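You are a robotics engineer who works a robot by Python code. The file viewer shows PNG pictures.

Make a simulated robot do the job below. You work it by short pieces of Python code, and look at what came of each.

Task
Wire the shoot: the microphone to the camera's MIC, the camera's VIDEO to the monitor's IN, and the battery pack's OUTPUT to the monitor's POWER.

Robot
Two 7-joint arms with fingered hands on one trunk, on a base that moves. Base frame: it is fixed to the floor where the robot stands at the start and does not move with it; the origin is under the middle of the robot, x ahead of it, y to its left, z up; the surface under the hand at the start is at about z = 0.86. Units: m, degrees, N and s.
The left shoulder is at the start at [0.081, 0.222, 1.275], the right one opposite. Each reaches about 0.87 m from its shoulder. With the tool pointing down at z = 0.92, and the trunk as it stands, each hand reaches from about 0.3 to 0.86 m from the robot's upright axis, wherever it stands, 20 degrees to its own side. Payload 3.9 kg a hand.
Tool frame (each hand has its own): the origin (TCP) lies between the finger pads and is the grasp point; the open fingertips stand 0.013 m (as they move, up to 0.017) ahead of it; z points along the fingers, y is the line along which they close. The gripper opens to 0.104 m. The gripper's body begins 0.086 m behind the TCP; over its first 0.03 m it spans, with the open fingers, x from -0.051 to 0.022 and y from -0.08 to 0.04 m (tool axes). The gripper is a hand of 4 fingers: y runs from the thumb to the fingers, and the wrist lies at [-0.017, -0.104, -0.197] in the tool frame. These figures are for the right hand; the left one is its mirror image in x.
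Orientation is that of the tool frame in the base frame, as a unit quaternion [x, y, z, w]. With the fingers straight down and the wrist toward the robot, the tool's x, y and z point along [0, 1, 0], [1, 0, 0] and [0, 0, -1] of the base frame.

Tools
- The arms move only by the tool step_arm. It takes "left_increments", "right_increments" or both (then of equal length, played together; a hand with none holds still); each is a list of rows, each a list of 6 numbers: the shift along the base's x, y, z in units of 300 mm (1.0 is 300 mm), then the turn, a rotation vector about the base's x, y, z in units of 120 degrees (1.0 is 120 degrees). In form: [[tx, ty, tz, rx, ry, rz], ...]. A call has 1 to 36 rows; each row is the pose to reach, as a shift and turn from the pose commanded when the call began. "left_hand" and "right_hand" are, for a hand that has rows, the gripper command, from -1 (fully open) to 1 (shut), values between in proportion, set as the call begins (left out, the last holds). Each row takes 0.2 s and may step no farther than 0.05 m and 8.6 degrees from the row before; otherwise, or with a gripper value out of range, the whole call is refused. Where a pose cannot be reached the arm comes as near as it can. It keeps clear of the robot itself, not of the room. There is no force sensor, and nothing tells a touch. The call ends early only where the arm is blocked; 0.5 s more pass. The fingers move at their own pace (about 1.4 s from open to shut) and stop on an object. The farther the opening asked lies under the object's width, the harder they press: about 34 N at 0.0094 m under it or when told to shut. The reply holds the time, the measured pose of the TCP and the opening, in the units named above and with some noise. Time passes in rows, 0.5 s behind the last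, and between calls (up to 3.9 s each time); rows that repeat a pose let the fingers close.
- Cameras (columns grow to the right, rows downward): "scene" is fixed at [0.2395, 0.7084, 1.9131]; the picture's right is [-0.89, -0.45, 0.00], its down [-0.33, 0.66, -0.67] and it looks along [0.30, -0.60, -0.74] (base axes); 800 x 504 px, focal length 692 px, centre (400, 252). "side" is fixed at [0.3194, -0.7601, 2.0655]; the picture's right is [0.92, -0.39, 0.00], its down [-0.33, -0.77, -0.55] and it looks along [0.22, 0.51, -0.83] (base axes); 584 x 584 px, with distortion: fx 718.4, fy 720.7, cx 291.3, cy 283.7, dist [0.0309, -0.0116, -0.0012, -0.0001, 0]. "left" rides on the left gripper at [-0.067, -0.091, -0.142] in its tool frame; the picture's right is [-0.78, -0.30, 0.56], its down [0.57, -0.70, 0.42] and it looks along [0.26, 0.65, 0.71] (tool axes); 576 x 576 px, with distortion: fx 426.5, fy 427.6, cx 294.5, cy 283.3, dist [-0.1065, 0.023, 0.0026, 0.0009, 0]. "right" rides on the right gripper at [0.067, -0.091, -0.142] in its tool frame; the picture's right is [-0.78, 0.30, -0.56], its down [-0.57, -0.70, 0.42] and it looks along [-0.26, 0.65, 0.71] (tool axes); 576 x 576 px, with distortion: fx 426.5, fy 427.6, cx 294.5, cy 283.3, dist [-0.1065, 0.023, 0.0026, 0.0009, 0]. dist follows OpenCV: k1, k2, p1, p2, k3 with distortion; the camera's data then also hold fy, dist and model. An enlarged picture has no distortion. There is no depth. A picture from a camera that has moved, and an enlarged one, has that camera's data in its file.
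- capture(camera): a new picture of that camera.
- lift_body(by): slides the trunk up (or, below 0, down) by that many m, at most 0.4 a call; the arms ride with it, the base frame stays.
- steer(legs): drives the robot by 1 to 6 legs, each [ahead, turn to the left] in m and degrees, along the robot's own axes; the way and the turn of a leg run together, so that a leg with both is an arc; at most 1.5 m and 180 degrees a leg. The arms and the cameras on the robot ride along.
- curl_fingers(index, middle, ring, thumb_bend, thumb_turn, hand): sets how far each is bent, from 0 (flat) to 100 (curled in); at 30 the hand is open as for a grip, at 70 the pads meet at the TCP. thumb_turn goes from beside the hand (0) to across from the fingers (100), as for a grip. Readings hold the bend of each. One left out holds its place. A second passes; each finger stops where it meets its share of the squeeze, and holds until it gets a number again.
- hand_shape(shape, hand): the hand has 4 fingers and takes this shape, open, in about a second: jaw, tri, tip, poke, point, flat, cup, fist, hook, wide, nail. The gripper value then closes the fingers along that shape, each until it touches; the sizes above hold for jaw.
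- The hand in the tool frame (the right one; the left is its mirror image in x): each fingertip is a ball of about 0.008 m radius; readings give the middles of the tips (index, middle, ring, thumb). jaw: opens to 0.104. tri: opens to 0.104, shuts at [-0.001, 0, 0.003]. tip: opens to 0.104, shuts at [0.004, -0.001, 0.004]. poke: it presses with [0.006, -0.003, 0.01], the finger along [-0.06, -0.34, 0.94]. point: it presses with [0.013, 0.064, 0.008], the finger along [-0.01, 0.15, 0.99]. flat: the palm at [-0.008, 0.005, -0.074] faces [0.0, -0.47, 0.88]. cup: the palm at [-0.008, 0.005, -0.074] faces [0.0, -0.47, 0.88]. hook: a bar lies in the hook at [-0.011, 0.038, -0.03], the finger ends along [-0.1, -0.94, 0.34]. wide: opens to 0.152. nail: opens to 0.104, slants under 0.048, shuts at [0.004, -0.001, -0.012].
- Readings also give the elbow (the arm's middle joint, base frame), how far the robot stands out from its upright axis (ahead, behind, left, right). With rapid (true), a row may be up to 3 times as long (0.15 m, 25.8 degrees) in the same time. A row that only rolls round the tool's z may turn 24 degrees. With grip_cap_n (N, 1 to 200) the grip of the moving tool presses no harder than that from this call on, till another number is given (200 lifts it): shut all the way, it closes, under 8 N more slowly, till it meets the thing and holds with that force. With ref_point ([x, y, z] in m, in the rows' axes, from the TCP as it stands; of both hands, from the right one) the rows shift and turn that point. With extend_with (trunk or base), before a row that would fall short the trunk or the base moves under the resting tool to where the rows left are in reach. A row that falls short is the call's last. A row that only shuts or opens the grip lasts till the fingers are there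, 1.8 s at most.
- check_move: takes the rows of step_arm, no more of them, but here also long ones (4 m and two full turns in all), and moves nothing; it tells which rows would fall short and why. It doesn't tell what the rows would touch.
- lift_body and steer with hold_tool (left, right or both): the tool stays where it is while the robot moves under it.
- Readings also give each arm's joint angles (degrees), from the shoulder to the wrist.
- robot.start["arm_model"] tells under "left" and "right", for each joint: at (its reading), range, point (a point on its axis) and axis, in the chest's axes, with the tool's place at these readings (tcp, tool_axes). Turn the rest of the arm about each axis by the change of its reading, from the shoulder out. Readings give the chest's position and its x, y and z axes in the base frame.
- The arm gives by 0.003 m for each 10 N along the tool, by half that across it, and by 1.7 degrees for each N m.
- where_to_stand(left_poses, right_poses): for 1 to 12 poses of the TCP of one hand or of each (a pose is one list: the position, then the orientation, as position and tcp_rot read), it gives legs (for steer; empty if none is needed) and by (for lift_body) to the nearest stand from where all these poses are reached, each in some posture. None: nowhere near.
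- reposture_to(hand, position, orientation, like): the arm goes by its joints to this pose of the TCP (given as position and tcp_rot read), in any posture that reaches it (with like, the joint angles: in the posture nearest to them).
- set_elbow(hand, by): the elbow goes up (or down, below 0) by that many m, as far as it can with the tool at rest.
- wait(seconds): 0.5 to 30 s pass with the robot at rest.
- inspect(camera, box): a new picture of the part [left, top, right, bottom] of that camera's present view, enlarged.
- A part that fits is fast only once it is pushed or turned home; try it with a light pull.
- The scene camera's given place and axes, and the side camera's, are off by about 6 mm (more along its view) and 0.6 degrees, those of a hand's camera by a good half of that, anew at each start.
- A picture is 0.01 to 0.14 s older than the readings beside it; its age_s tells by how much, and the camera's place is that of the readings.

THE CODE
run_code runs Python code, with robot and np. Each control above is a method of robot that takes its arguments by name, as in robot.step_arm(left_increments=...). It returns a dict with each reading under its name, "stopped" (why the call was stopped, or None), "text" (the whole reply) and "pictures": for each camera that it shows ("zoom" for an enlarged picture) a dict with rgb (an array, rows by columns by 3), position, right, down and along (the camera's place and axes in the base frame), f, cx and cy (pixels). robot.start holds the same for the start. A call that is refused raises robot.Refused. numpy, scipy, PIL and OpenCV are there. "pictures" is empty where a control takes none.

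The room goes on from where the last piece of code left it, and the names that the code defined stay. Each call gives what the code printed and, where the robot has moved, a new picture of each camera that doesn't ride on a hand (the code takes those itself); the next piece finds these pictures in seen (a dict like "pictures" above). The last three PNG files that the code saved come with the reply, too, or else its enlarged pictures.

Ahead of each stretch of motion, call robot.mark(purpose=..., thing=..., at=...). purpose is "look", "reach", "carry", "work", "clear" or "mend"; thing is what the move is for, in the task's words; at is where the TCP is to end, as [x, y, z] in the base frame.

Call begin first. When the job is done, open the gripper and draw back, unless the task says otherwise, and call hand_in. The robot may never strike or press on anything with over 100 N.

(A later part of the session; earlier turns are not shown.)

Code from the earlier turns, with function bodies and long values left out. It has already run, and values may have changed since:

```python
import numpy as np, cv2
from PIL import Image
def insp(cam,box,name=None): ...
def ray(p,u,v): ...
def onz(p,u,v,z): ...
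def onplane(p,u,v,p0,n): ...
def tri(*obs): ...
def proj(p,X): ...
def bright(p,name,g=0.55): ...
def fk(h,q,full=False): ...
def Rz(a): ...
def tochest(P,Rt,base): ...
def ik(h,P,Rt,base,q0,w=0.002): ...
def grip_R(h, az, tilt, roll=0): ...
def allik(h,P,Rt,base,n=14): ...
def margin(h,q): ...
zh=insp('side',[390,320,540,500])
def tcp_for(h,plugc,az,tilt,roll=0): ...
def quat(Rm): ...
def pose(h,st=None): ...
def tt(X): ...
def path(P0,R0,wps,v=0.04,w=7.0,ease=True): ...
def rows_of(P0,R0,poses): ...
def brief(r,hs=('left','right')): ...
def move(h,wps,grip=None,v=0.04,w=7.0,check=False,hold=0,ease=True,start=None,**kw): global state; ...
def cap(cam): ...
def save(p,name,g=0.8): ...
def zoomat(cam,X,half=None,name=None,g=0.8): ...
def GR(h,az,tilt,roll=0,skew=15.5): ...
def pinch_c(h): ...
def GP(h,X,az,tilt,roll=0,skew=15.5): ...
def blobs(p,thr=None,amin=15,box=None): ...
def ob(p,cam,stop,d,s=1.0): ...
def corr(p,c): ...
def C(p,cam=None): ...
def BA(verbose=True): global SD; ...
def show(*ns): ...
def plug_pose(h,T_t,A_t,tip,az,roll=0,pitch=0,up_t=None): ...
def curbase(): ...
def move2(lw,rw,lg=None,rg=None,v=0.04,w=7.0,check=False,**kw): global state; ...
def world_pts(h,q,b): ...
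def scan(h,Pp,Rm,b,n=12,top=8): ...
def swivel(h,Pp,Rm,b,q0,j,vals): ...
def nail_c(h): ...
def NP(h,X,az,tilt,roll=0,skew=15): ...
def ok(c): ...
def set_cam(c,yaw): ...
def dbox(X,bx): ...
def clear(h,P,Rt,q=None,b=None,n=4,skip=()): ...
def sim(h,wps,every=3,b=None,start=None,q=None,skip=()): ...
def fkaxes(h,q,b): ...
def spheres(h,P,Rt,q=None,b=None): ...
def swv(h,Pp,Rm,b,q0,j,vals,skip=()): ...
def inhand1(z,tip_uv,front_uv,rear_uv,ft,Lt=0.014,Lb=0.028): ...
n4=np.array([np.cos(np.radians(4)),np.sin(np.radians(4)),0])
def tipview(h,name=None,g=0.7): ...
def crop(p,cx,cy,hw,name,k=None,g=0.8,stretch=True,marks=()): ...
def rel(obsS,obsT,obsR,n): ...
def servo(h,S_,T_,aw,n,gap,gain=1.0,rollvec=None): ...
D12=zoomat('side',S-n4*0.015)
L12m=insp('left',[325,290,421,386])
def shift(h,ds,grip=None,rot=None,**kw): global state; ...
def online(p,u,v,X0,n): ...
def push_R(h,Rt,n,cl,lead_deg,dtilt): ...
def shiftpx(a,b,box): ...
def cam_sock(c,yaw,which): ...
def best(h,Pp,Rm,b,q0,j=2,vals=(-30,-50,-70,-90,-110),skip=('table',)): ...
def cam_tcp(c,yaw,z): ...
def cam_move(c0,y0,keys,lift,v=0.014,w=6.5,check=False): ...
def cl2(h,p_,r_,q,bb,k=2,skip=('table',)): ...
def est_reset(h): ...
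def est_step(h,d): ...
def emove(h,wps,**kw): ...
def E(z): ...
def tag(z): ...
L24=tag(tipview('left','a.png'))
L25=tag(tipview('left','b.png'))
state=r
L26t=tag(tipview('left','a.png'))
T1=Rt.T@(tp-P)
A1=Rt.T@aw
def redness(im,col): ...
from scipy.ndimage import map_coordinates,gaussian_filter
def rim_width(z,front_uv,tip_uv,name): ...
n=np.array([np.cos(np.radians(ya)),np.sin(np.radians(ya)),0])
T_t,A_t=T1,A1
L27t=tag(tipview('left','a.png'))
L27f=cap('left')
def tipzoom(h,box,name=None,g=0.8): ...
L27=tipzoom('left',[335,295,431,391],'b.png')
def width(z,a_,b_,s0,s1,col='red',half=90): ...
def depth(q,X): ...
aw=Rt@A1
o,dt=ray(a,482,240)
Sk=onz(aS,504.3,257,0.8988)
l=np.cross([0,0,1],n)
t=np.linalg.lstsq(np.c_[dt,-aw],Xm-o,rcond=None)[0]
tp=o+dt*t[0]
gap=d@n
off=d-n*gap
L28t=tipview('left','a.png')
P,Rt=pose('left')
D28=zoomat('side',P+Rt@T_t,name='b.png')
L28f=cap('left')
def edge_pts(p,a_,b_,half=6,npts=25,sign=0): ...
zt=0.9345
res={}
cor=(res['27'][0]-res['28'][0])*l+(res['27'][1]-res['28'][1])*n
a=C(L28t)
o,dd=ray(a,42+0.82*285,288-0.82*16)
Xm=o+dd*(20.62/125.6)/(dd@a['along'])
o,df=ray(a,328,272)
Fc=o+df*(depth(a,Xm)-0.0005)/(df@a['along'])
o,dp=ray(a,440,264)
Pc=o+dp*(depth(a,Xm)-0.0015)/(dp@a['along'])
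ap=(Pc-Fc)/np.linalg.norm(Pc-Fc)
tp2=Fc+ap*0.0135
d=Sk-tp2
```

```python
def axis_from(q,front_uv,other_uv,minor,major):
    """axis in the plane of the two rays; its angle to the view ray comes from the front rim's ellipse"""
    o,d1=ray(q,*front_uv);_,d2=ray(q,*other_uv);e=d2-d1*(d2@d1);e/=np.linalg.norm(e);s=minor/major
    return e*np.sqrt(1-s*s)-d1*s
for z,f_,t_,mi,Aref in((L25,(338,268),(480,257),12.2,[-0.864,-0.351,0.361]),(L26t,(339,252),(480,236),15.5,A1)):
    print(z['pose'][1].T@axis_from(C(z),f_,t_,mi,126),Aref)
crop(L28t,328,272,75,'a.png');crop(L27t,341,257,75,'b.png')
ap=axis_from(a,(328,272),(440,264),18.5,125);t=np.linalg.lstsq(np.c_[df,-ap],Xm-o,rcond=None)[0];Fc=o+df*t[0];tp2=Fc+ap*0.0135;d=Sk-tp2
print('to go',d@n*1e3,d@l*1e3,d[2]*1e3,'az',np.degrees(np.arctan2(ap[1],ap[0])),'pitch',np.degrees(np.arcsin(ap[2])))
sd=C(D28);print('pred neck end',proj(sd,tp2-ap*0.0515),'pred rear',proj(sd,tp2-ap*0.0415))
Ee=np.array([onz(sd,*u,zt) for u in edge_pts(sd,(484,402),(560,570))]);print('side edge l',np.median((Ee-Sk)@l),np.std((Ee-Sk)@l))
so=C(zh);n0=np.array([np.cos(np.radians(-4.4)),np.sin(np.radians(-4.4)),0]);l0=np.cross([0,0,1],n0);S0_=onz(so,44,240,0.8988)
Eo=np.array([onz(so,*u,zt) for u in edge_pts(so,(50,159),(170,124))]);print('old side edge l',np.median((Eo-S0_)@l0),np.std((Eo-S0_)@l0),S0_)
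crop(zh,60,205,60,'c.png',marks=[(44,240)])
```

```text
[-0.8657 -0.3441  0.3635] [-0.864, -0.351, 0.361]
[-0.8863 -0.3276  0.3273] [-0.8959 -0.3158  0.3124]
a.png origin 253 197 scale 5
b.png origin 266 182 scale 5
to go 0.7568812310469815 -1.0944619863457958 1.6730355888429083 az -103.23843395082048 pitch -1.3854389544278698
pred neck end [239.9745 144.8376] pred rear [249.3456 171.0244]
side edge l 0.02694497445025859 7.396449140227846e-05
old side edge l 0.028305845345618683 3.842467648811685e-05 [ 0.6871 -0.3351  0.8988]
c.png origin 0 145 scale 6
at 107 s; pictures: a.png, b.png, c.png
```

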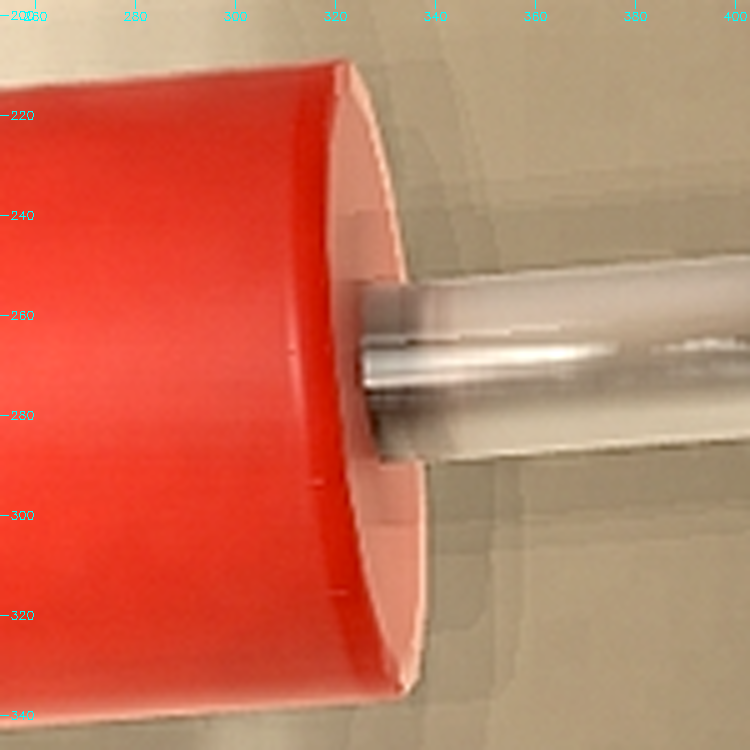

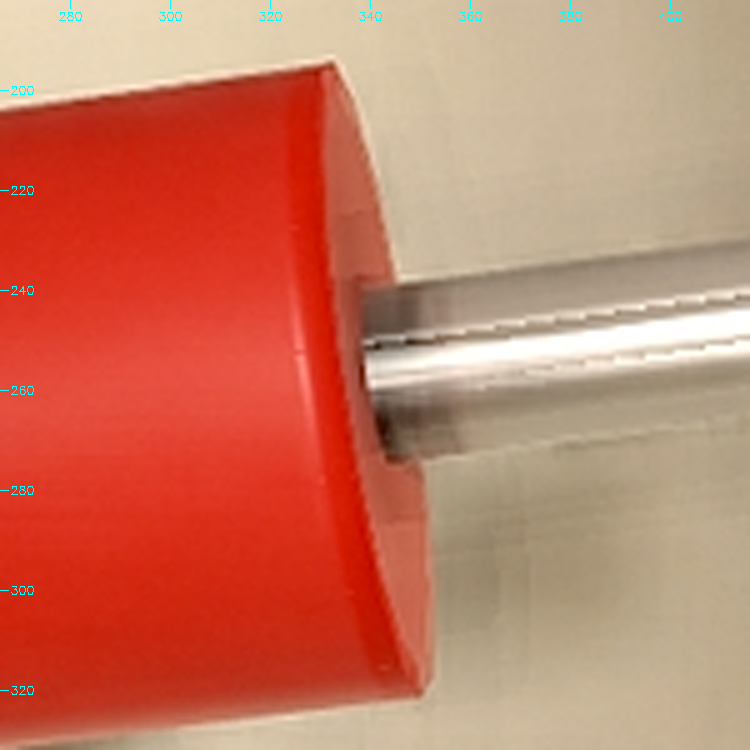

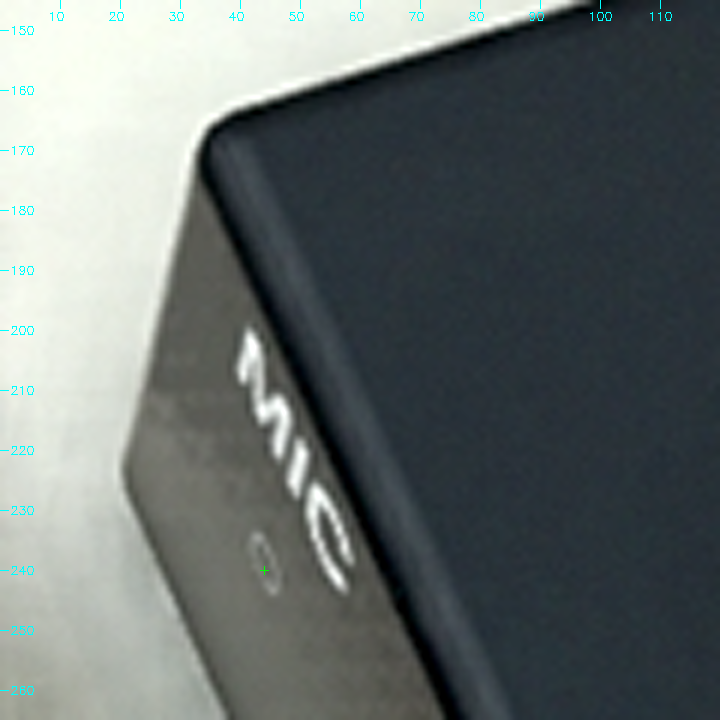

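```python
import inspect as _i
print(Sk,n,l)
z=tipview('left','tv.png')
```

```text
[ 0.9183 -0.2595  0.8988] [-0.1822 -0.9833  0.    ] [ 0.9833 -0.1822  0.    ]
at 107 s; pictures: tv.png
```

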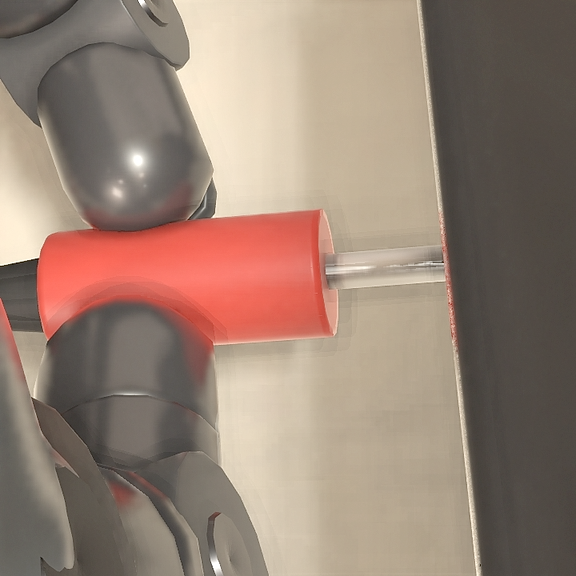

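```python
zs=zoomat('scene',Sk,half=40,name='a.png');zd=zoomat('side',Sk,half=40,name='b.png')
print(zs['rgb'].shape,zd['rgb'].shape)
print(proj(C(zs),Sk),proj(C(zd),Sk))
p=cap('left');save(p,'c.png')
print(state['left_position'],state['left_fingertips'],state['left_opening'])
```

```text
(504, 800, 3) (584, 584, 3)
[410.5125 282.7926] [301.3244 290.3477]
[0.9282, -0.2299, 0.8906] [[-0.0075, 0.0086, -0.0117], [0.0105, -0.0027, -0.0519], [0.0308, -0.0062, -0.0594], [0.0001, -0.014, -0.0125]] 0.0058
at 107 s; pictures: a.png, b.png, c.png
```

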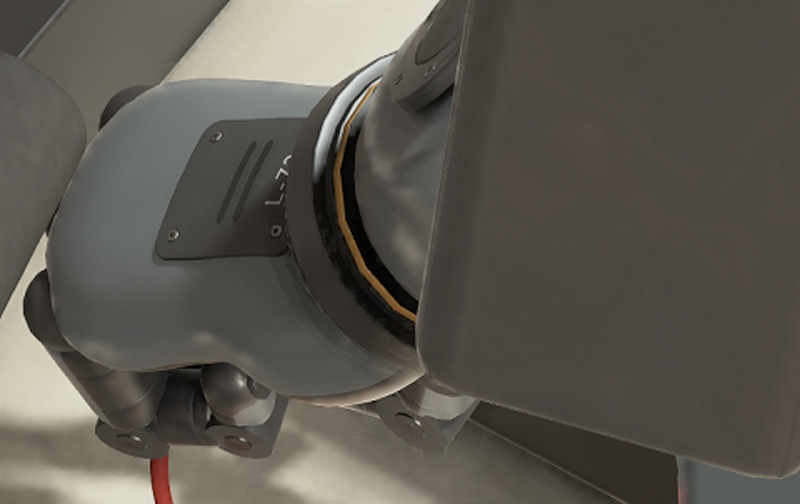

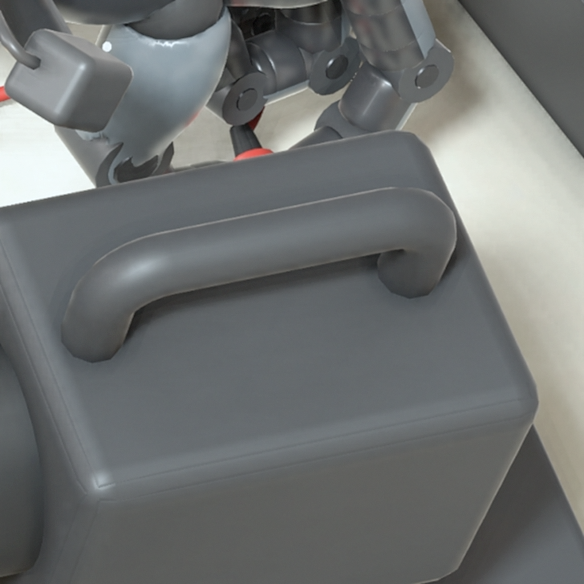

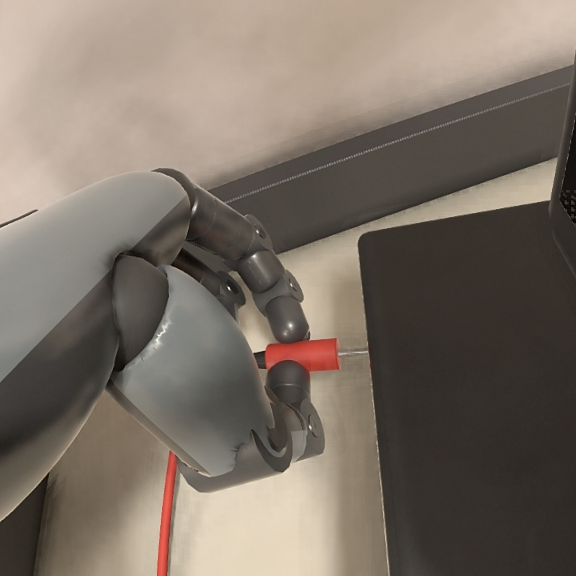

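```python
robot.mark(purpose='mend',thing='red plug to camera MIC',at=[0.9286,-0.2215,0.8922])
c=np.array([0,0,0.0016])-l*0.0011
r=shift('left',[-n*0.004,-n*0.008+c*0.5,-n*0.0085+c],grip=1,grip_cap_n=6)
z=tipview('left','tv.png');zd=zoomat('side',Sk+np.array([0,0.03,0]),half=40,name='b.png')
```

```text
t 107.6 stopped None base [0.182, -0.0204, -32.0] chest z 1.3442
  left [0.9284, -0.2234, 0.8922] [0.649, 0.739, -0.092, 0.156] open 0.0056 q [36.8, 24.9, -45.1, 56.3, 2.6, -45.9, 97.1] elbow [0.5738, 0.0949, 1.1442]
  tips [-0.0075, 0.0086, -0.0117] [-0.0012, -0.0138, -0.0132]
at 108 s; pictures: scene, side, tv.png, b.png
```

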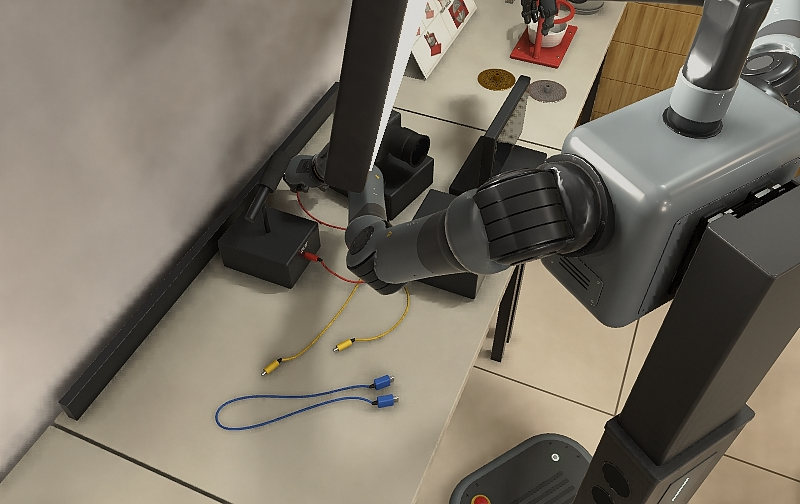

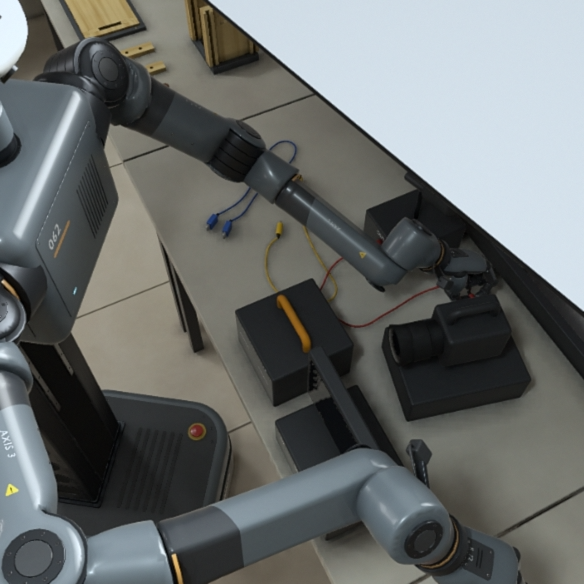

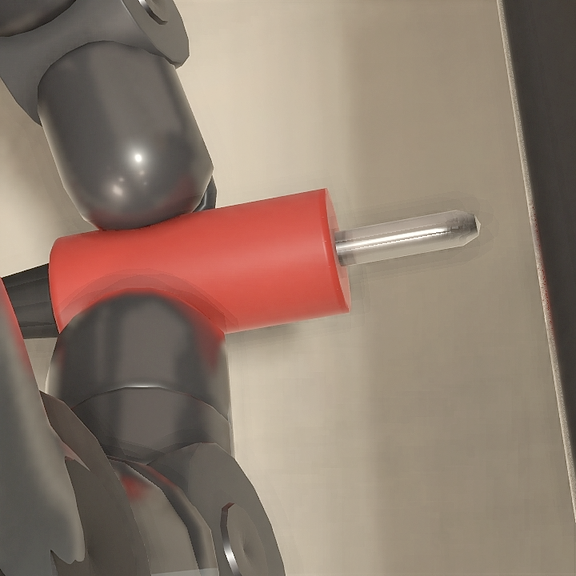

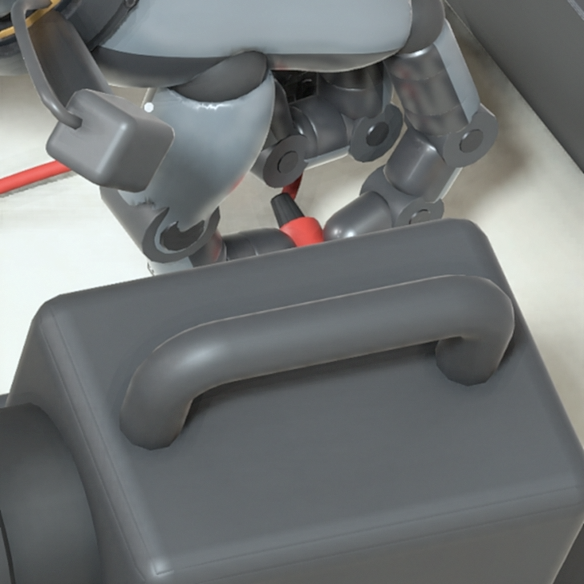

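```python
L29=z;D29=zd
for nm in['L26t','L26','L27t','L27','L28t']:
    q=globals()[nm];print(nm,q['f'],q['cx'],q['cy'],q['rgb'].shape,q.get('pose',[None])[0],q.get('est'))
print(L29['f'],L29['cx'],L29['cy'],L29['pose'][0])
Image.fromarray(np.hstack([L27t['rgb'],L29['rgb']])).save('a.png')
L29f=tipzoom('left',[300,300,396,396],'b.png')
bright(L27,'c.png',0.6)
print(width(L29,(55,283),(340,250),0.62,0.92)[0], width(L27t,(55,283),(340,250),0.62,0.92)[0])
```

```text
L26t 1680.4 153.7 -6.0 (576, 576, 3) [ 0.7182 -0.1121  1.0122] [ 0.7182 -0.1121  1.0122]
L26 2402.9 -519.5 933.3 (576, 576, 3) [ 0.7182 -0.1121  1.0122] [ 0.7182 -0.1121  1.0122]
L27t 1680.4 153.7 -6.0 (576, 576, 3) [ 0.9283 -0.2118  0.891 ] [ 0.9284 -0.2118  0.891 ]
L27 2503.4 -237.8 -66.2 (576, 576, 3) [ 0.9283 -0.2118  0.891 ] [ 0.9284 -0.2118  0.891 ]
L28t 1680.4 153.7 -6.0 (576, 576, 3) [ 0.9282 -0.2299  0.8906] None
1680.4 153.7 -6.0 [ 0.9284 -0.2234  0.8922]
124.90684827591787 125.38621741389582
at 108 s; pictures: a.png, b.png, c.png
```

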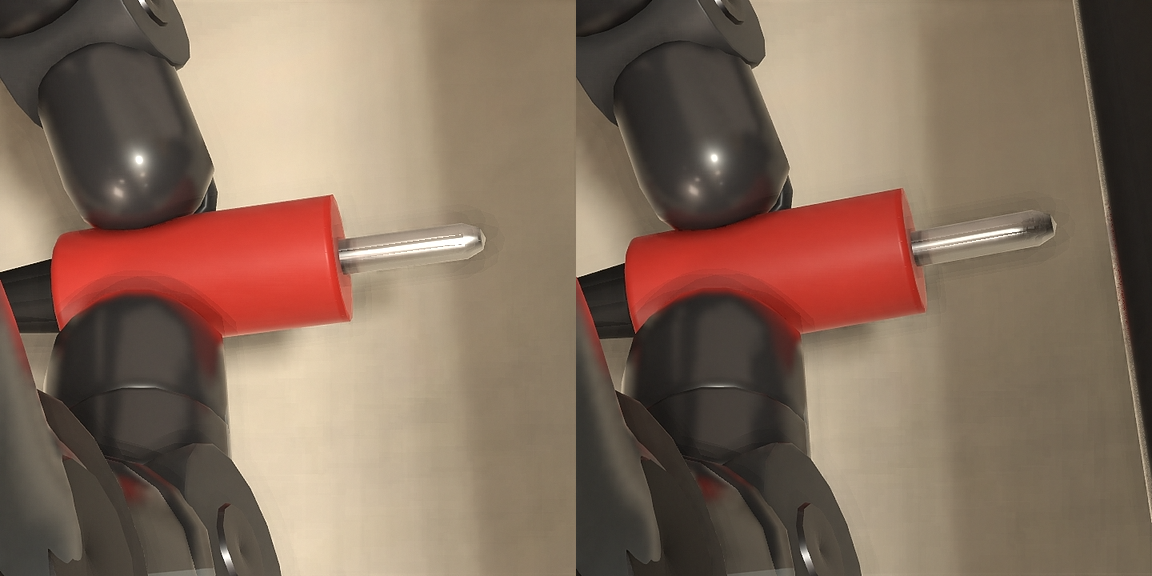

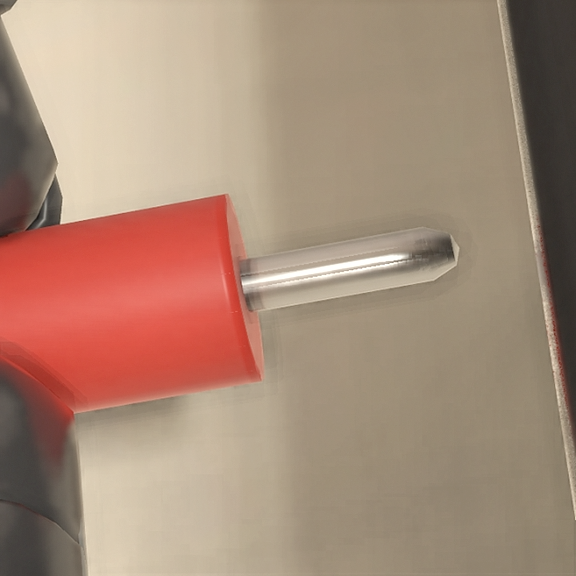

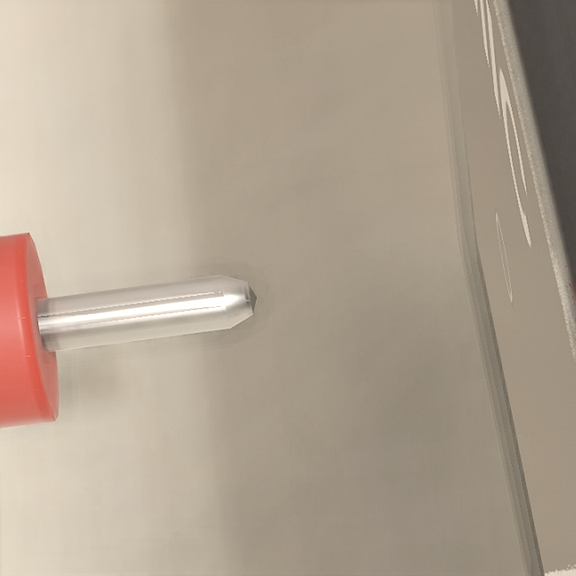

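```python
def tipest(z,rear,front,tip,K=20.6,mm=None,q=None):
    q=q or C(z);W,cc=width(z,rear,front,0.62,0.92);mid=cc.mean(0);dep=K/W*z['f']/1680.4
    o,dm=ray(q,*mid);Xm=o+dm*dep/(dm@np.array(q['along']))
    return W,Xm,dm
for z_,rear,front,tip in[(L27t,(55,283),(342,258),(486,241)),(L28t,(45,290),(328,272),None),(L29,(55,283),(338,250),(481,227))]:
    W,Xm,dm=tipest(z_,rear,front,tip);print('W',W,'Xm',Xm,'rel l,z,n',np.round([(Xm-Sk)@l*1e3,(Xm-Sk)[2]*1e3,(Xm-Sk)@n*1e3],2))
    if tip:
        o,d=ray(C(z_),*tip);e=np.cross(d,n);e/=np.linalg.norm(e);print('  tip cross-ray offset mm',(o-Sk)@e*1e3,'e',e,'ray',d)
# top edge of the face in each picture
crop(L29f,245,288,110,'a.png')
for z_ in (L27,):
    o,d=ray(C(z_),504,257);print('ring ray miss',(o-Sk)@e*1e3)
L29w=tipzoom('left',[340,200,460,320],'b.png');L29v=tipzoom('left',[330,200,576,446],'c.png',0.5)
```

```text
W 125.61316756446145 Xm [ 0.9236 -0.224   0.8994] rel l,z,n [ -1.24   0.6  -35.81]
  tip cross-ray offset mm 0.8817734025157254 e [-0.8212  0.1522 -0.5499] ray [ 0.5491 -0.0512 -0.8342]
W 125.2547123758023 Xm [ 0.9243 -0.2415  0.8976] rel l,z,n [  2.65  -1.25 -18.72]
W 124.87924745730564 Xm [ 0.9242 -0.2355  0.8982] rel l,z,n [  1.43  -0.63 -24.6 ]
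  tip cross-ray offset mm -1.5454956828918975 e [-0.8163  0.1513 -0.5575] ray [ 0.5563 -0.0539 -0.8292]
a.png origin 135 178 scale 3
ring ray miss -0.6222180137748478
at 108 s; pictures: a.png, b.png, c.png
```

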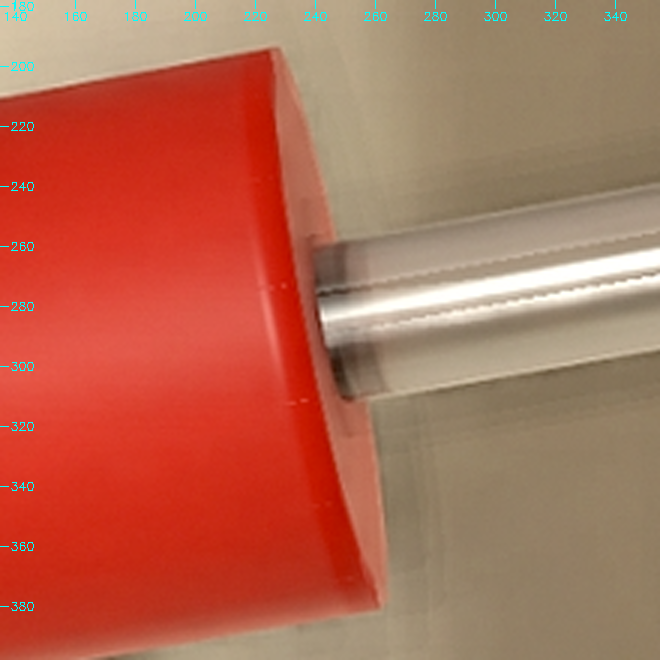

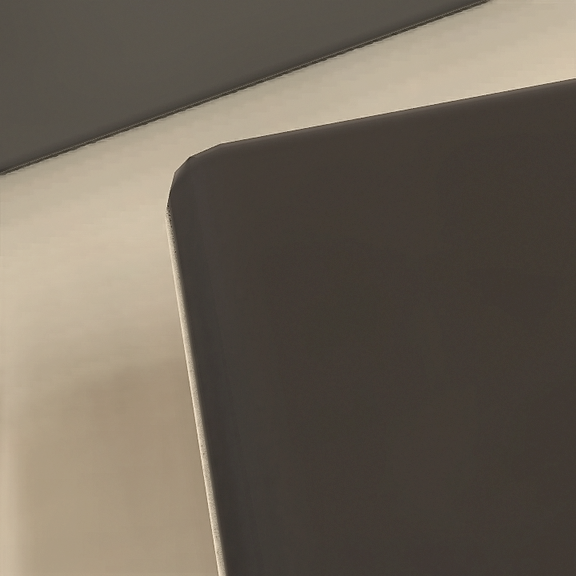

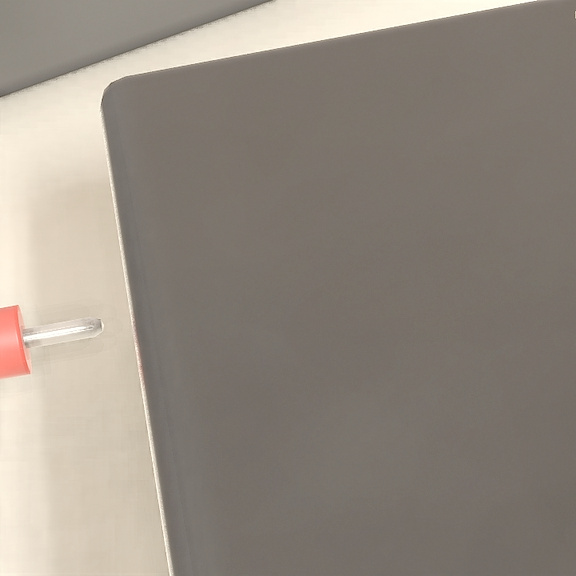

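```python
bright(L27f,'a.png',0.6);bright(L28f,'b.png',0.6);print(L27f['f'],L27f['rgb'].shape,L28f['f'], L27f.get('pose'), L28f.get('pose'),L27f.get('cam'))
def edge_l(q,pts,z0=0.9325):
    X=np.array([onz(q,u,v,z0) for u,v in pts]);return (X-Sk)@l*1e3,(X-Sk)@n*1e3
pts=edge_pts(L29v,(150,71),(400,26),sign=0);a_,b_=edge_l(C(L29v),pts);print(np.round(a_[::4],2),np.round(b_[::4],1))
```

```text
426.5 (576, 576, 3) 426.5 (array([ 0.9283, -0.2118,  0.891 ]), array([[-0.1099,  0.9875,  0.113 ],
       [ 0.9287,  0.1426, -0.3423],
       [-0.3542,  0.0673, -0.9327]])) (array([ 0.9282, -0.2299,  0.8906]), array([[-0.1116,  0.9875,  0.1117],
       [ 0.9291,  0.1436, -0.3408],
       [-0.3526,  0.0658, -0.9335]])) left
[26.06 26.08 26.05 25.99 26.01 25.97 25.95] [10.  16.5 22.8 29.1 35.2 41.2 47.2]
at 108 s; pictures: a.png, b.png
```

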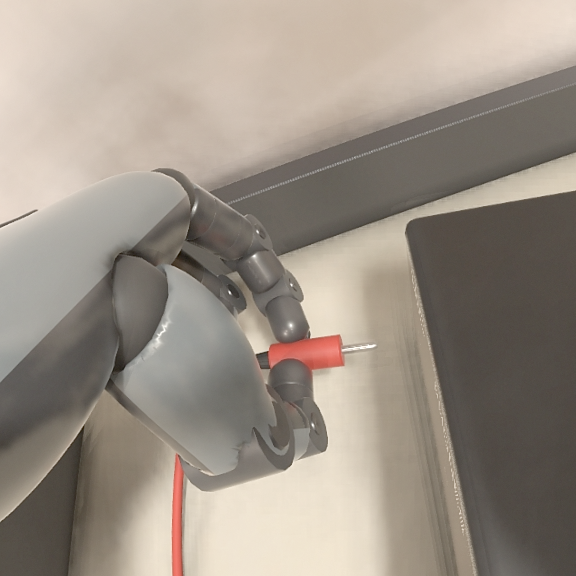

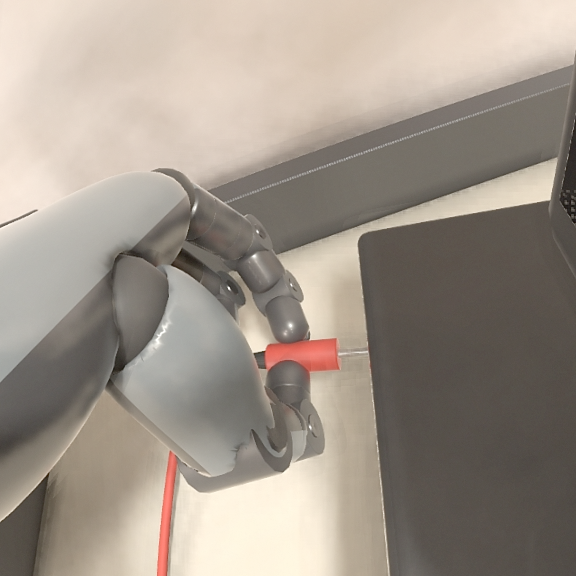

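```python
pts=edge_pts(L27f,(425,216),(520,200),half=4);a_,b_=edge_l(C(L27f),pts);print(np.round(a_[::4],2),np.round(b_[::4],1))
pts=edge_pts(L28f,(378,229),(480,212),half=4);a_,b_=edge_l(C(L28f),pts);print(np.round(a_[::4],2),np.round(b_[::4],1))
L29F=cap('left');L29F['cam']='left'
pts=edge_pts(L29F,(395,230),(490,214),half=5);a_,b_=edge_l(C(L29F),pts);print(np.round(a_[::4],2),np.round(b_[::4],1))
print(L29F['position'],L29v['position'],L29['position'],L27f['position'],L27['position'],L27t['position'])
# front top edge: how far is the camera along n
for q,a,b in[(L27f,(411,250),(440,400)),(L28f,(361,260),(380,470)),(L29F,(377,260),(400,470))]:
    pts=edge_pts(q,a,b,half=6);X=np.array([onz(C(q),u,v,0.931) for u,v in pts]);print(np.round(((X-Sk)@n*1e3)[::4],2))
```

```text
[27.83 27.9  27.81 27.75 27.86 27.66 27.68] [ 8.7 14.3 19.8 25.3 30.7 36.1 41.5]
[28.6  28.61 28.56 28.59 28.5  28.44 28.49] [10.1 16.1 22.1 28.  33.8 39.6 45.3]
[26.1  25.94 25.95 25.96 26.04 25.84 25.93] [ 8.9 14.4 19.9 25.4 30.8 36.2 41.6]
[ 0.8304 -0.2492  1.0408] [ 0.8304 -0.2492  1.0408] [ 0.8304 -0.2492  1.0408] [ 0.8308 -0.238   1.0416] [ 0.8308 -0.238   1.0416] [ 0.8308 -0.238   1.0416]
[ 0.71 -0.2   0.99  0.91  0.81  0.77  0.86]
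[2.15 2.22 2.22 2.17 2.24 2.27 2.27]
[ 1.59  1.64  1.56  1.49  1.13  1.01 -1.15]
at 108 s; pictures: none, as the robot has not moved
```

```python
import linecache
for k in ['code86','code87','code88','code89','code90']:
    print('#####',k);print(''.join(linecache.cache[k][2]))
```

```text
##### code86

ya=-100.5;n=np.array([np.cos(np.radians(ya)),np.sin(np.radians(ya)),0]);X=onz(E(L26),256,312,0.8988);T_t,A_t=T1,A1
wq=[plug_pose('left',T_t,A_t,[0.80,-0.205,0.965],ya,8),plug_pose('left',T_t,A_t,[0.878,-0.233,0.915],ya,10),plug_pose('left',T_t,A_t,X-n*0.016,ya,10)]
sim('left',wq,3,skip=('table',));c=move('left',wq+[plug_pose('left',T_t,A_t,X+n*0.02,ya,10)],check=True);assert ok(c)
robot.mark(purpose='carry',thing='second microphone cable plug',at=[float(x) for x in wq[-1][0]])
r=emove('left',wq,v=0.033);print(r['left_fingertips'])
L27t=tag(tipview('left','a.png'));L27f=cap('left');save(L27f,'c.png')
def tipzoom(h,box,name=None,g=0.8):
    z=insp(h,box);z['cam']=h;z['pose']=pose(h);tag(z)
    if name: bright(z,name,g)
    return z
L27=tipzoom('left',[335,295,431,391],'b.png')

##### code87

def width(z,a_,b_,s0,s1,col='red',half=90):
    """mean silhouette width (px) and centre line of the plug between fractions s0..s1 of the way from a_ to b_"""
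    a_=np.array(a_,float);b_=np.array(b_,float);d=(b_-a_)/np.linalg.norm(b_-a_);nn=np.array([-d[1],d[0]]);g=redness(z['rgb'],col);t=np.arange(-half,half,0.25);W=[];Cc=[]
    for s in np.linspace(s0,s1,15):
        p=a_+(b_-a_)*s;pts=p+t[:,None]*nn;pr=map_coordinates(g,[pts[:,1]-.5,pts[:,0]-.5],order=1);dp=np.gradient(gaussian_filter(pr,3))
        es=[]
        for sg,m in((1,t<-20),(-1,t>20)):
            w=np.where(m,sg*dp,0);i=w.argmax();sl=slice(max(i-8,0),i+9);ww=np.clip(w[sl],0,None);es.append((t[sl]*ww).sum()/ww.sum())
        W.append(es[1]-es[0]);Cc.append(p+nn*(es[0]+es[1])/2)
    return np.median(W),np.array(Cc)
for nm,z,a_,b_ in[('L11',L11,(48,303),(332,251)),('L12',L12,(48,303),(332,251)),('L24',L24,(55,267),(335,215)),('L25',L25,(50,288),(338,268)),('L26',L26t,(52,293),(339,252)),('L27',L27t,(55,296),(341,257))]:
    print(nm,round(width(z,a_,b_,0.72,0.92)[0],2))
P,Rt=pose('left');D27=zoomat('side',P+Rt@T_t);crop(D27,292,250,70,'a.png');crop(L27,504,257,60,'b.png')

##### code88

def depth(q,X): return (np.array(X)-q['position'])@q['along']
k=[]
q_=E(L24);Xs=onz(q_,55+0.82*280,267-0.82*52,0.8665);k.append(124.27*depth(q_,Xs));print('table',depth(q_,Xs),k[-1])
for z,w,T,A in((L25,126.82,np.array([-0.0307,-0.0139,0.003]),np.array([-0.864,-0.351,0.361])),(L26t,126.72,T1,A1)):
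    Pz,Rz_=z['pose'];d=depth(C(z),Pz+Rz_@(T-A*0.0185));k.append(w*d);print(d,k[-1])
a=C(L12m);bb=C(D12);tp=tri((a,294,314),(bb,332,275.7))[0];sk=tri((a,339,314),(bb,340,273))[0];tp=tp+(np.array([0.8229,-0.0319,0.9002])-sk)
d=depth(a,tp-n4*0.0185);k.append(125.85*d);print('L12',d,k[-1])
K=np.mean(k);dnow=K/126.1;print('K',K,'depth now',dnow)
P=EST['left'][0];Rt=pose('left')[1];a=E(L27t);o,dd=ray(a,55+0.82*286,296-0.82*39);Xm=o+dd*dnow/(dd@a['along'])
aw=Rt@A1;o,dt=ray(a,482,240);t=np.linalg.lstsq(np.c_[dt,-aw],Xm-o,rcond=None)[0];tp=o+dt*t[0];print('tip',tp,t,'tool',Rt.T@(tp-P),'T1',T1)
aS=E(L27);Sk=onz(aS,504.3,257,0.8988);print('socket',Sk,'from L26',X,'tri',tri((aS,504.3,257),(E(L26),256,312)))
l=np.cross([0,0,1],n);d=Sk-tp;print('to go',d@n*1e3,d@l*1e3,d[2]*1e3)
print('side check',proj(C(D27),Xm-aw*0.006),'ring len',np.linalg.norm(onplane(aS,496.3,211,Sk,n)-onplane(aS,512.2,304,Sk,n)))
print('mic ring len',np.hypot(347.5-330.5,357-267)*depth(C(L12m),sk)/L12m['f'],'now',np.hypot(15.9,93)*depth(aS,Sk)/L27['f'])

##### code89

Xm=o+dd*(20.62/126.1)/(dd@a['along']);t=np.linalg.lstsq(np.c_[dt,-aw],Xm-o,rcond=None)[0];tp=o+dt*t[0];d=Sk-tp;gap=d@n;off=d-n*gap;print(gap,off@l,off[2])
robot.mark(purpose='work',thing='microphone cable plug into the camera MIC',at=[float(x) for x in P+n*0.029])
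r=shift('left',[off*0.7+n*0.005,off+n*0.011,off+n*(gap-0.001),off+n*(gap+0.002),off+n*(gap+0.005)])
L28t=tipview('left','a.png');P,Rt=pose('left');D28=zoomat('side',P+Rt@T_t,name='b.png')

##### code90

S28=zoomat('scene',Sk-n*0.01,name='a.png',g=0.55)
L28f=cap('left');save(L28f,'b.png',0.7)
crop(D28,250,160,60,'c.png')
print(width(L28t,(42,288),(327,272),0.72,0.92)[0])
at 108 s; pictures: none, as the robot has not moved
```

```python
print(k if isinstance(k,list) else None)
kk=[]
q_=E(L24);Xs=onz(q_,55+0.82*280,267-0.82*52,0.8665);kk.append(124.27*depth(q_,Xs))
for z_,w,T,A in((L25,126.82,np.array([-0.0307,-0.0139,0.003]),np.array([-0.864,-0.351,0.361])),(L26t,126.72,T1,A1)):
    Pz,Rz_=z_['pose'];d=depth(C(z_),Pz+Rz_@(T-A*0.0185));kk.append(w*d)
a=C(L12m);bb=C(D12);tp=tri((a,294,314),(bb,332,275.7))[0];sk=tri((a,339,314),(bb,340,273))[0];tp=tp+(np.array([0.8229,-0.0319,0.9002])-sk)
kk.append(125.85*depth(a,tp-n4*0.0185));print(kk)
print(width(L29,(55,283),(338,250),0.72,0.92)[0])
D29=zoomat('side',Sk-n*0.03,half=48);crop(D29,292,270,60,'a.png');bright(D29,'b.png',0.6)
D29b=zoomat('side',np.array([0.86,-0.32,0.934]),half=95,name='c.png',g=0.55)
```

```text
None
[np.float64(20.24674455433717), np.float64(20.70188713621787), np.float64(20.689744105240266), np.float64(20.608760935092146)]
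125.45383497825182
a.png origin 232 210 scale 6
at 108 s; pictures: a.png, b.png, c.png
```

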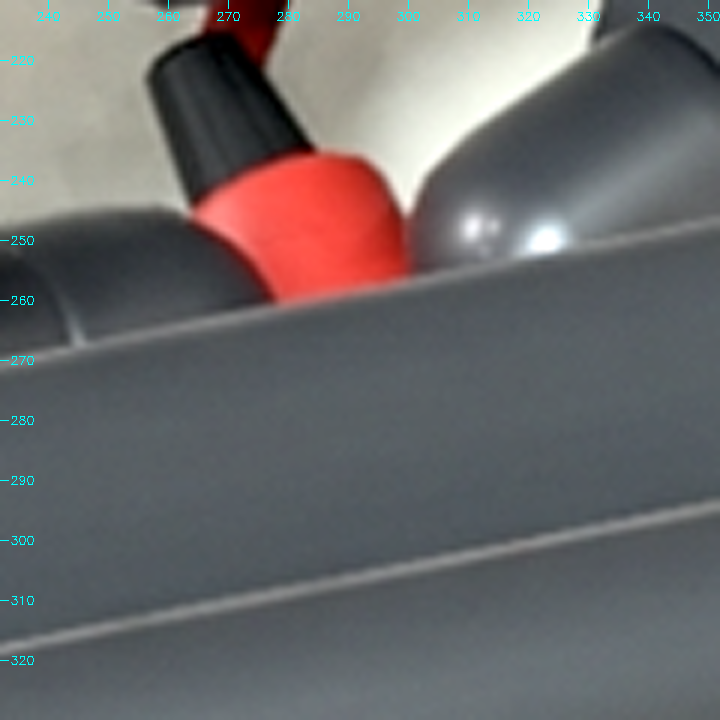

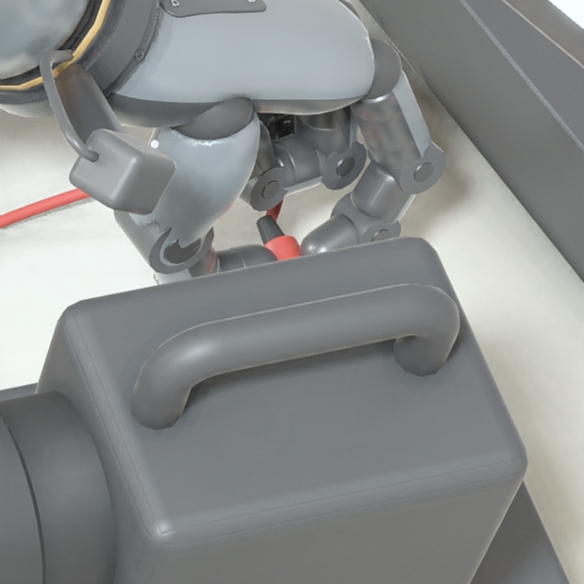

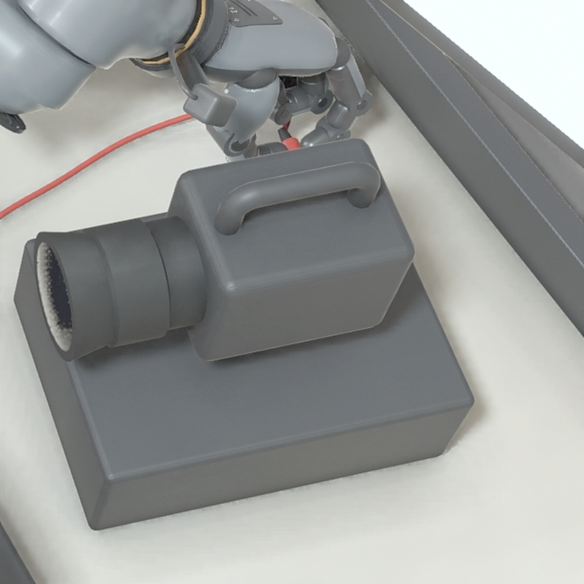

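```python
up=np.array([0,0,1.])
a=C(L29);dl=(27.8-26.0)*1e-3
# frame correction: share the edge's offset between l and z by the TCP reading
a['position']=a['position']+l*0.0004+up*0.0013-n*0.0007
o,dd=ray(a,55+0.82*283,283-0.82*33);W,cc_=width(L29,(55,283),(338,250),0.72,0.92);o,dd=ray(a,*cc_.mean(0));Xm=o+dd*(20.66/W)/(dd@a['along'])
for ratio in(0.085,0.11):
    ap=axis_from(a,(338.5,250.5),(481,226.5),ratio*125,125);o,dt=ray(a,481,226.5);t=np.linalg.lstsq(np.c_[dt,-ap],Xm-o,rcond=None)[0];tp=o+dt*t[0];d=Sk-tp
    print('to go n,l,z',np.round([d@n*1e3,d@l*1e3,d[2]*1e3],2),'az',np.degrees(np.arctan2(ap[1],ap[0])),'pitch',np.degrees(np.arcsin(ap[2])),t)
    sd=C(D29);print(' pred neck',proj(sd,tp-ap*0.0515),'rear',proj(sd,tp-ap*0.0415),' per mm nearer',proj(sd,tp-ap*0.0415-dd*0.001)-proj(sd,tp-ap*0.0415))
sb=C(D29b)
Ee=np.array([onz(sb,*u,zt) for u in edge_pts(sb,(420,282),(468,388),half=4)]);print('side rear edge l',np.median((Ee-Sk)@l))
Dz=zoomat('side',Sk-l*0.14+up*0.035,half=48,name='a.png',g=0.5);print(proj(C(Dz),Sk-l*0.1+up*0.0357),proj(C(Dz),Sk-l*0.18+up*0.0357))
crop(L27t,341,257,75,'b.png');crop(L29,338,250,75,'c.png')
```

```text
to go n,l,z [ 4.94 -2.96 -0.34] az -97.24552135098399 pitch -1.0379545760587536 [0.1661 0.019 ]
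 pred neck [267.5581 218.6173] rear [280.2222 244.5285]  per mm nearer [-0.922  -0.6594]
to go n,l,z [ 4.92 -2.7  -0.73] az -98.04989904175261 pitch 0.1556098383474035 [0.1656 0.019 ]
 pred neck [268.4596 219.4579] rear [280.8475 245.1102]  per mm nearer [-0.9213 -0.6588]
side rear edge l 0.02697299909358018
[424.5461 261.8068] [169.5908 312.0146]
b.png origin 266 182 scale 5
c.png origin 263 175 scale 5
at 108 s; pictures: a.png, b.png, c.png
```

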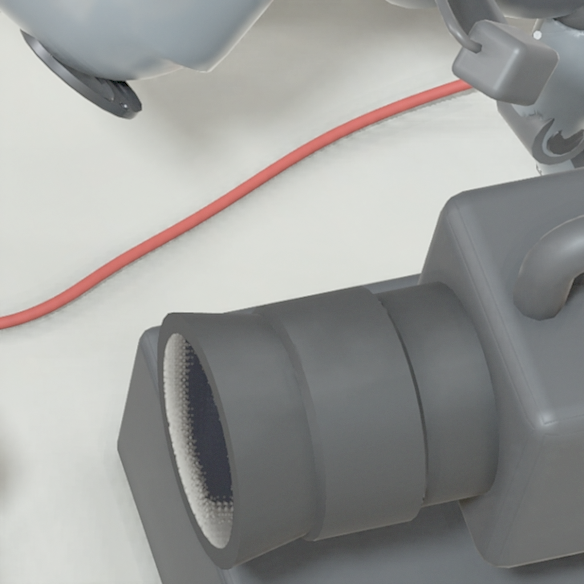

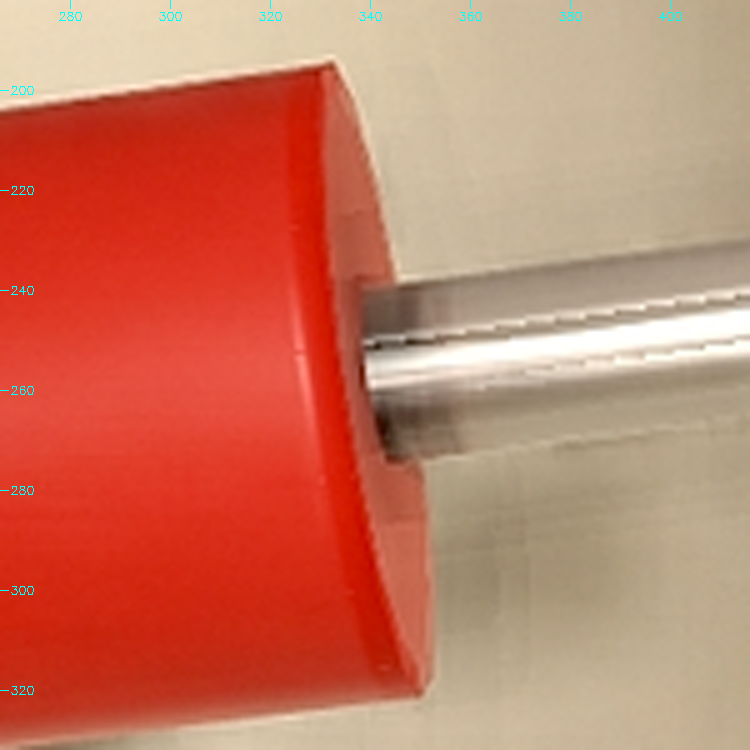

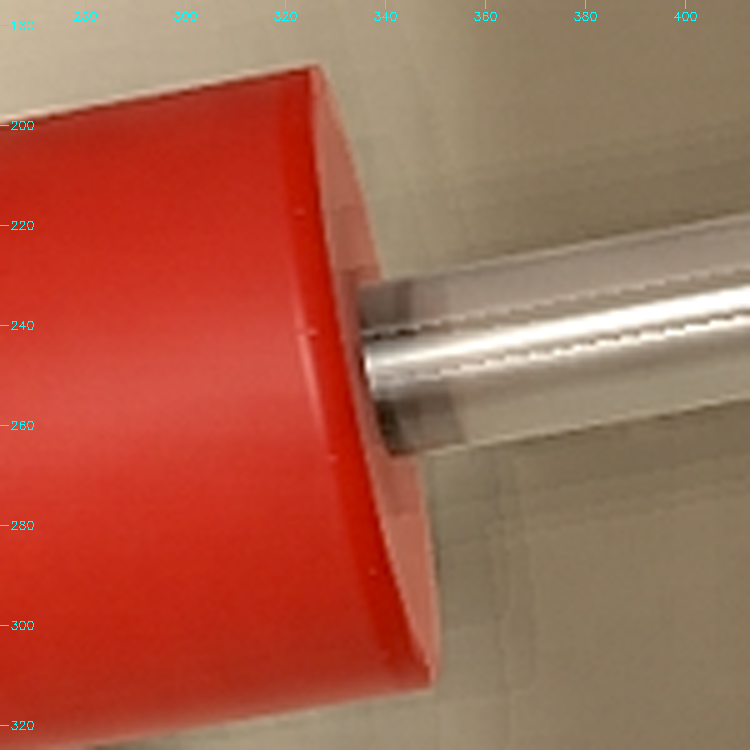

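```python
ims=[]
for nm in['L12','L24','L25','L26t','L27t','L29']:
    z_=globals()[nm];print(nm,z_['f'],z_['cx'],z_['cy']);ims.append((255*(z_['rgb'][150:390]/255)**0.7).astype(np.uint8))
Image.fromarray(np.vstack([np.hstack(ims[0:2]),np.hstack(ims[2:4]),np.hstack(ims[4:6])])).save('a.png')
```

```text
L12 1680.4 153.7 -6.0
L24 1680.4 153.7 -6.0
L25 1680.4 153.7 -6.0
L26t 1680.4 153.7 -6.0
L27t 1680.4 153.7 -6.0
L29 1680.4 153.7 -6.0
at 108 s; pictures: a.png
```

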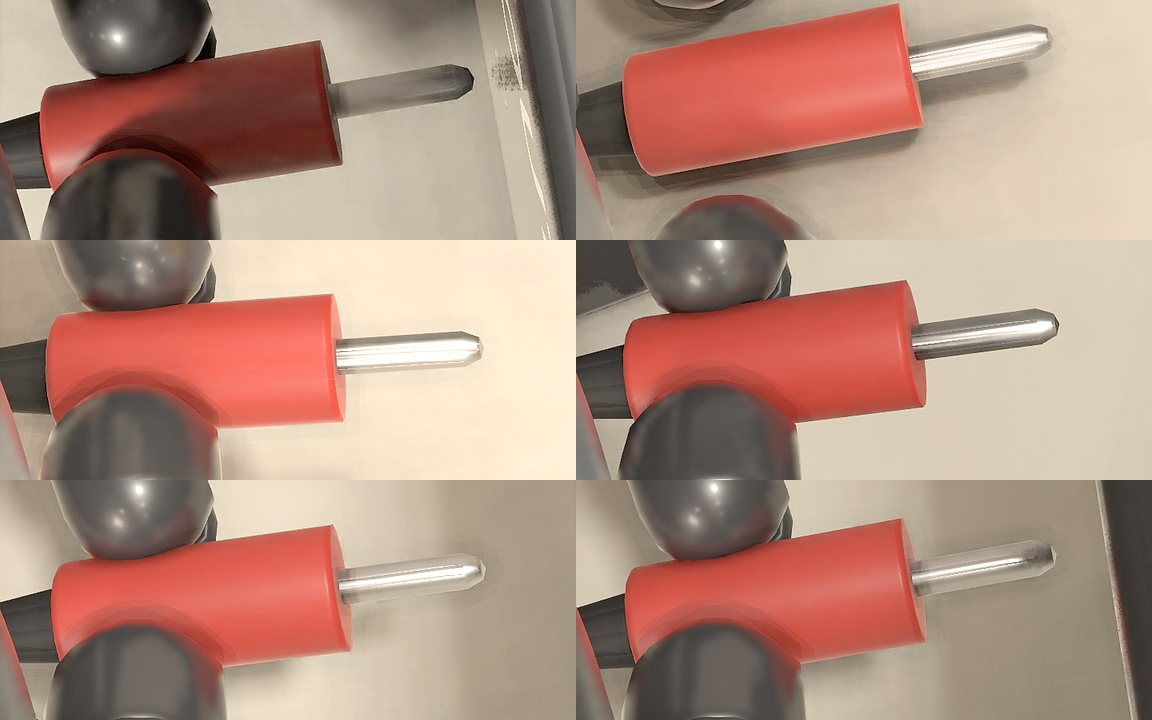

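```python
def prof(z,a_,b_,off=0,wd=3):
    a_=np.array(a_,float);b_=np.array(b_,float);L=np.linalg.norm(b_-a_);d=(b_-a_)/L;nn=np.array([-d[1],d[0]]);t=np.arange(-25,L+25,0.2)
    out=0
    for o_ in np.linspace(-wd,wd,5):
        pts=a_+t[:,None]*d+nn*(off+o_);out=out+np.stack([map_coordinates(z['rgb'][...,c].astype(float),[pts[:,1]-.5,pts[:,0]-.5],order=3) for c in range(3)],1)/5
    return t,out,a_,d
def edge_at(t,sig,t0,hw,sign):
    dp=sign*np.gradient(gaussian_filter(sig,3));w=np.where(abs(t-t0)<hw,dp,0);i=w.argmax();sl=slice(i-6,i+7);ww=np.clip(dp[sl],0,None);return (t[sl]*ww).sum()/ww.sum()
import matplotlib;matplotlib.use('Agg');import matplotlib.pyplot as plt
AX={'L12':((42,300),(474,228)),'L24':((50,267),(476,189)),'L25':((46,281),(482,257)),'L26t':((48,288),(483,235)),'L27t':((52,286),(485,239.5)),'L29':((50,293),(481,226))}
fig,axs=plt.subplots(6,3,figsize=(13,12))
for i,(nm,(a_,b_)) in enumerate(AX.items()):
    z_=globals()[nm];t,pr,_,d=prof(z_,a_,b_,wd=1.5)
    for j,(lo,hi) in enumerate([(-12,12),(275,305),(420,450)]):
        m_=(t>lo)&(t<hi)
        for c,col in enumerate('rgb'):axs[i,j].plot(t[m_],pr[m_,c],col)
        axs[i,j].set_title(nm);axs[i,j].grid()
plt.tight_layout();plt.savefig('a.png',dpi=80)
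```

```text
Traceback (most recent call last):
  File "code107", line 9, in <module>
    import matplotlib;matplotlib.use('Agg');import matplotlib.pyplot as plt
    ^^^^^^^^^^^^^^^^^
ModuleNotFoundError: No module named 'matplotlib'
at 108 s; pictures: none, as the robot has not moved
```

```python
AX={'L12':((42,300),(474,228)),'L24':((50,267),(476,189)),'L25':((46,281),(482,257)),'L26t':((48,288),(483,235)),'L27t':((52,286),(485,239.5)),'L29':((50,293),(481,226))}
rowsim=[]
for nm,(a_,b_) in AX.items():
    z_=globals()[nm];a_=np.array(a_,float);b_=np.array(b_,float);L=np.linalg.norm(b_-a_);d=(b_-a_)/L;nn=np.array([-d[1],d[0]]);tiles=[]
    for t0,hh in((0,20),(290,20),(437,20)):
        tt,ss=np.meshgrid(np.arange(t0-20,t0+20,0.125),np.arange(-10,10,0.125));pts=a_+tt[...,None]*d+ss[...,None]*nn
        im=np.stack([map_coordinates(z_['rgb'][...,c].astype(float),[pts[...,1]-.5,pts[...,0]-.5],order=3) for c in range(3)],-1)
        lo,hi=np.percentile(im,[0.5,99.5]);im=np.ascontiguousarray((np.clip((im-lo)/(hi-lo),0,1)**0.8*255).astype(np.uint8))
        for x in range(t0-15,t0+20,5): cv2.line(im,((x-t0+20)*8,0),((x-t0+20)*8,8),(0,255,255),1);cv2.putText(im,str(x),((x-t0+20)*8-10,20),0,0.35,(0,255,255),1)
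        tiles.append(im)
    rowsim.append(np.hstack(tiles))
Image.fromarray(np.vstack(rowsim)).save('a.png')
```

```text
at 108 s; pictures: a.png
```

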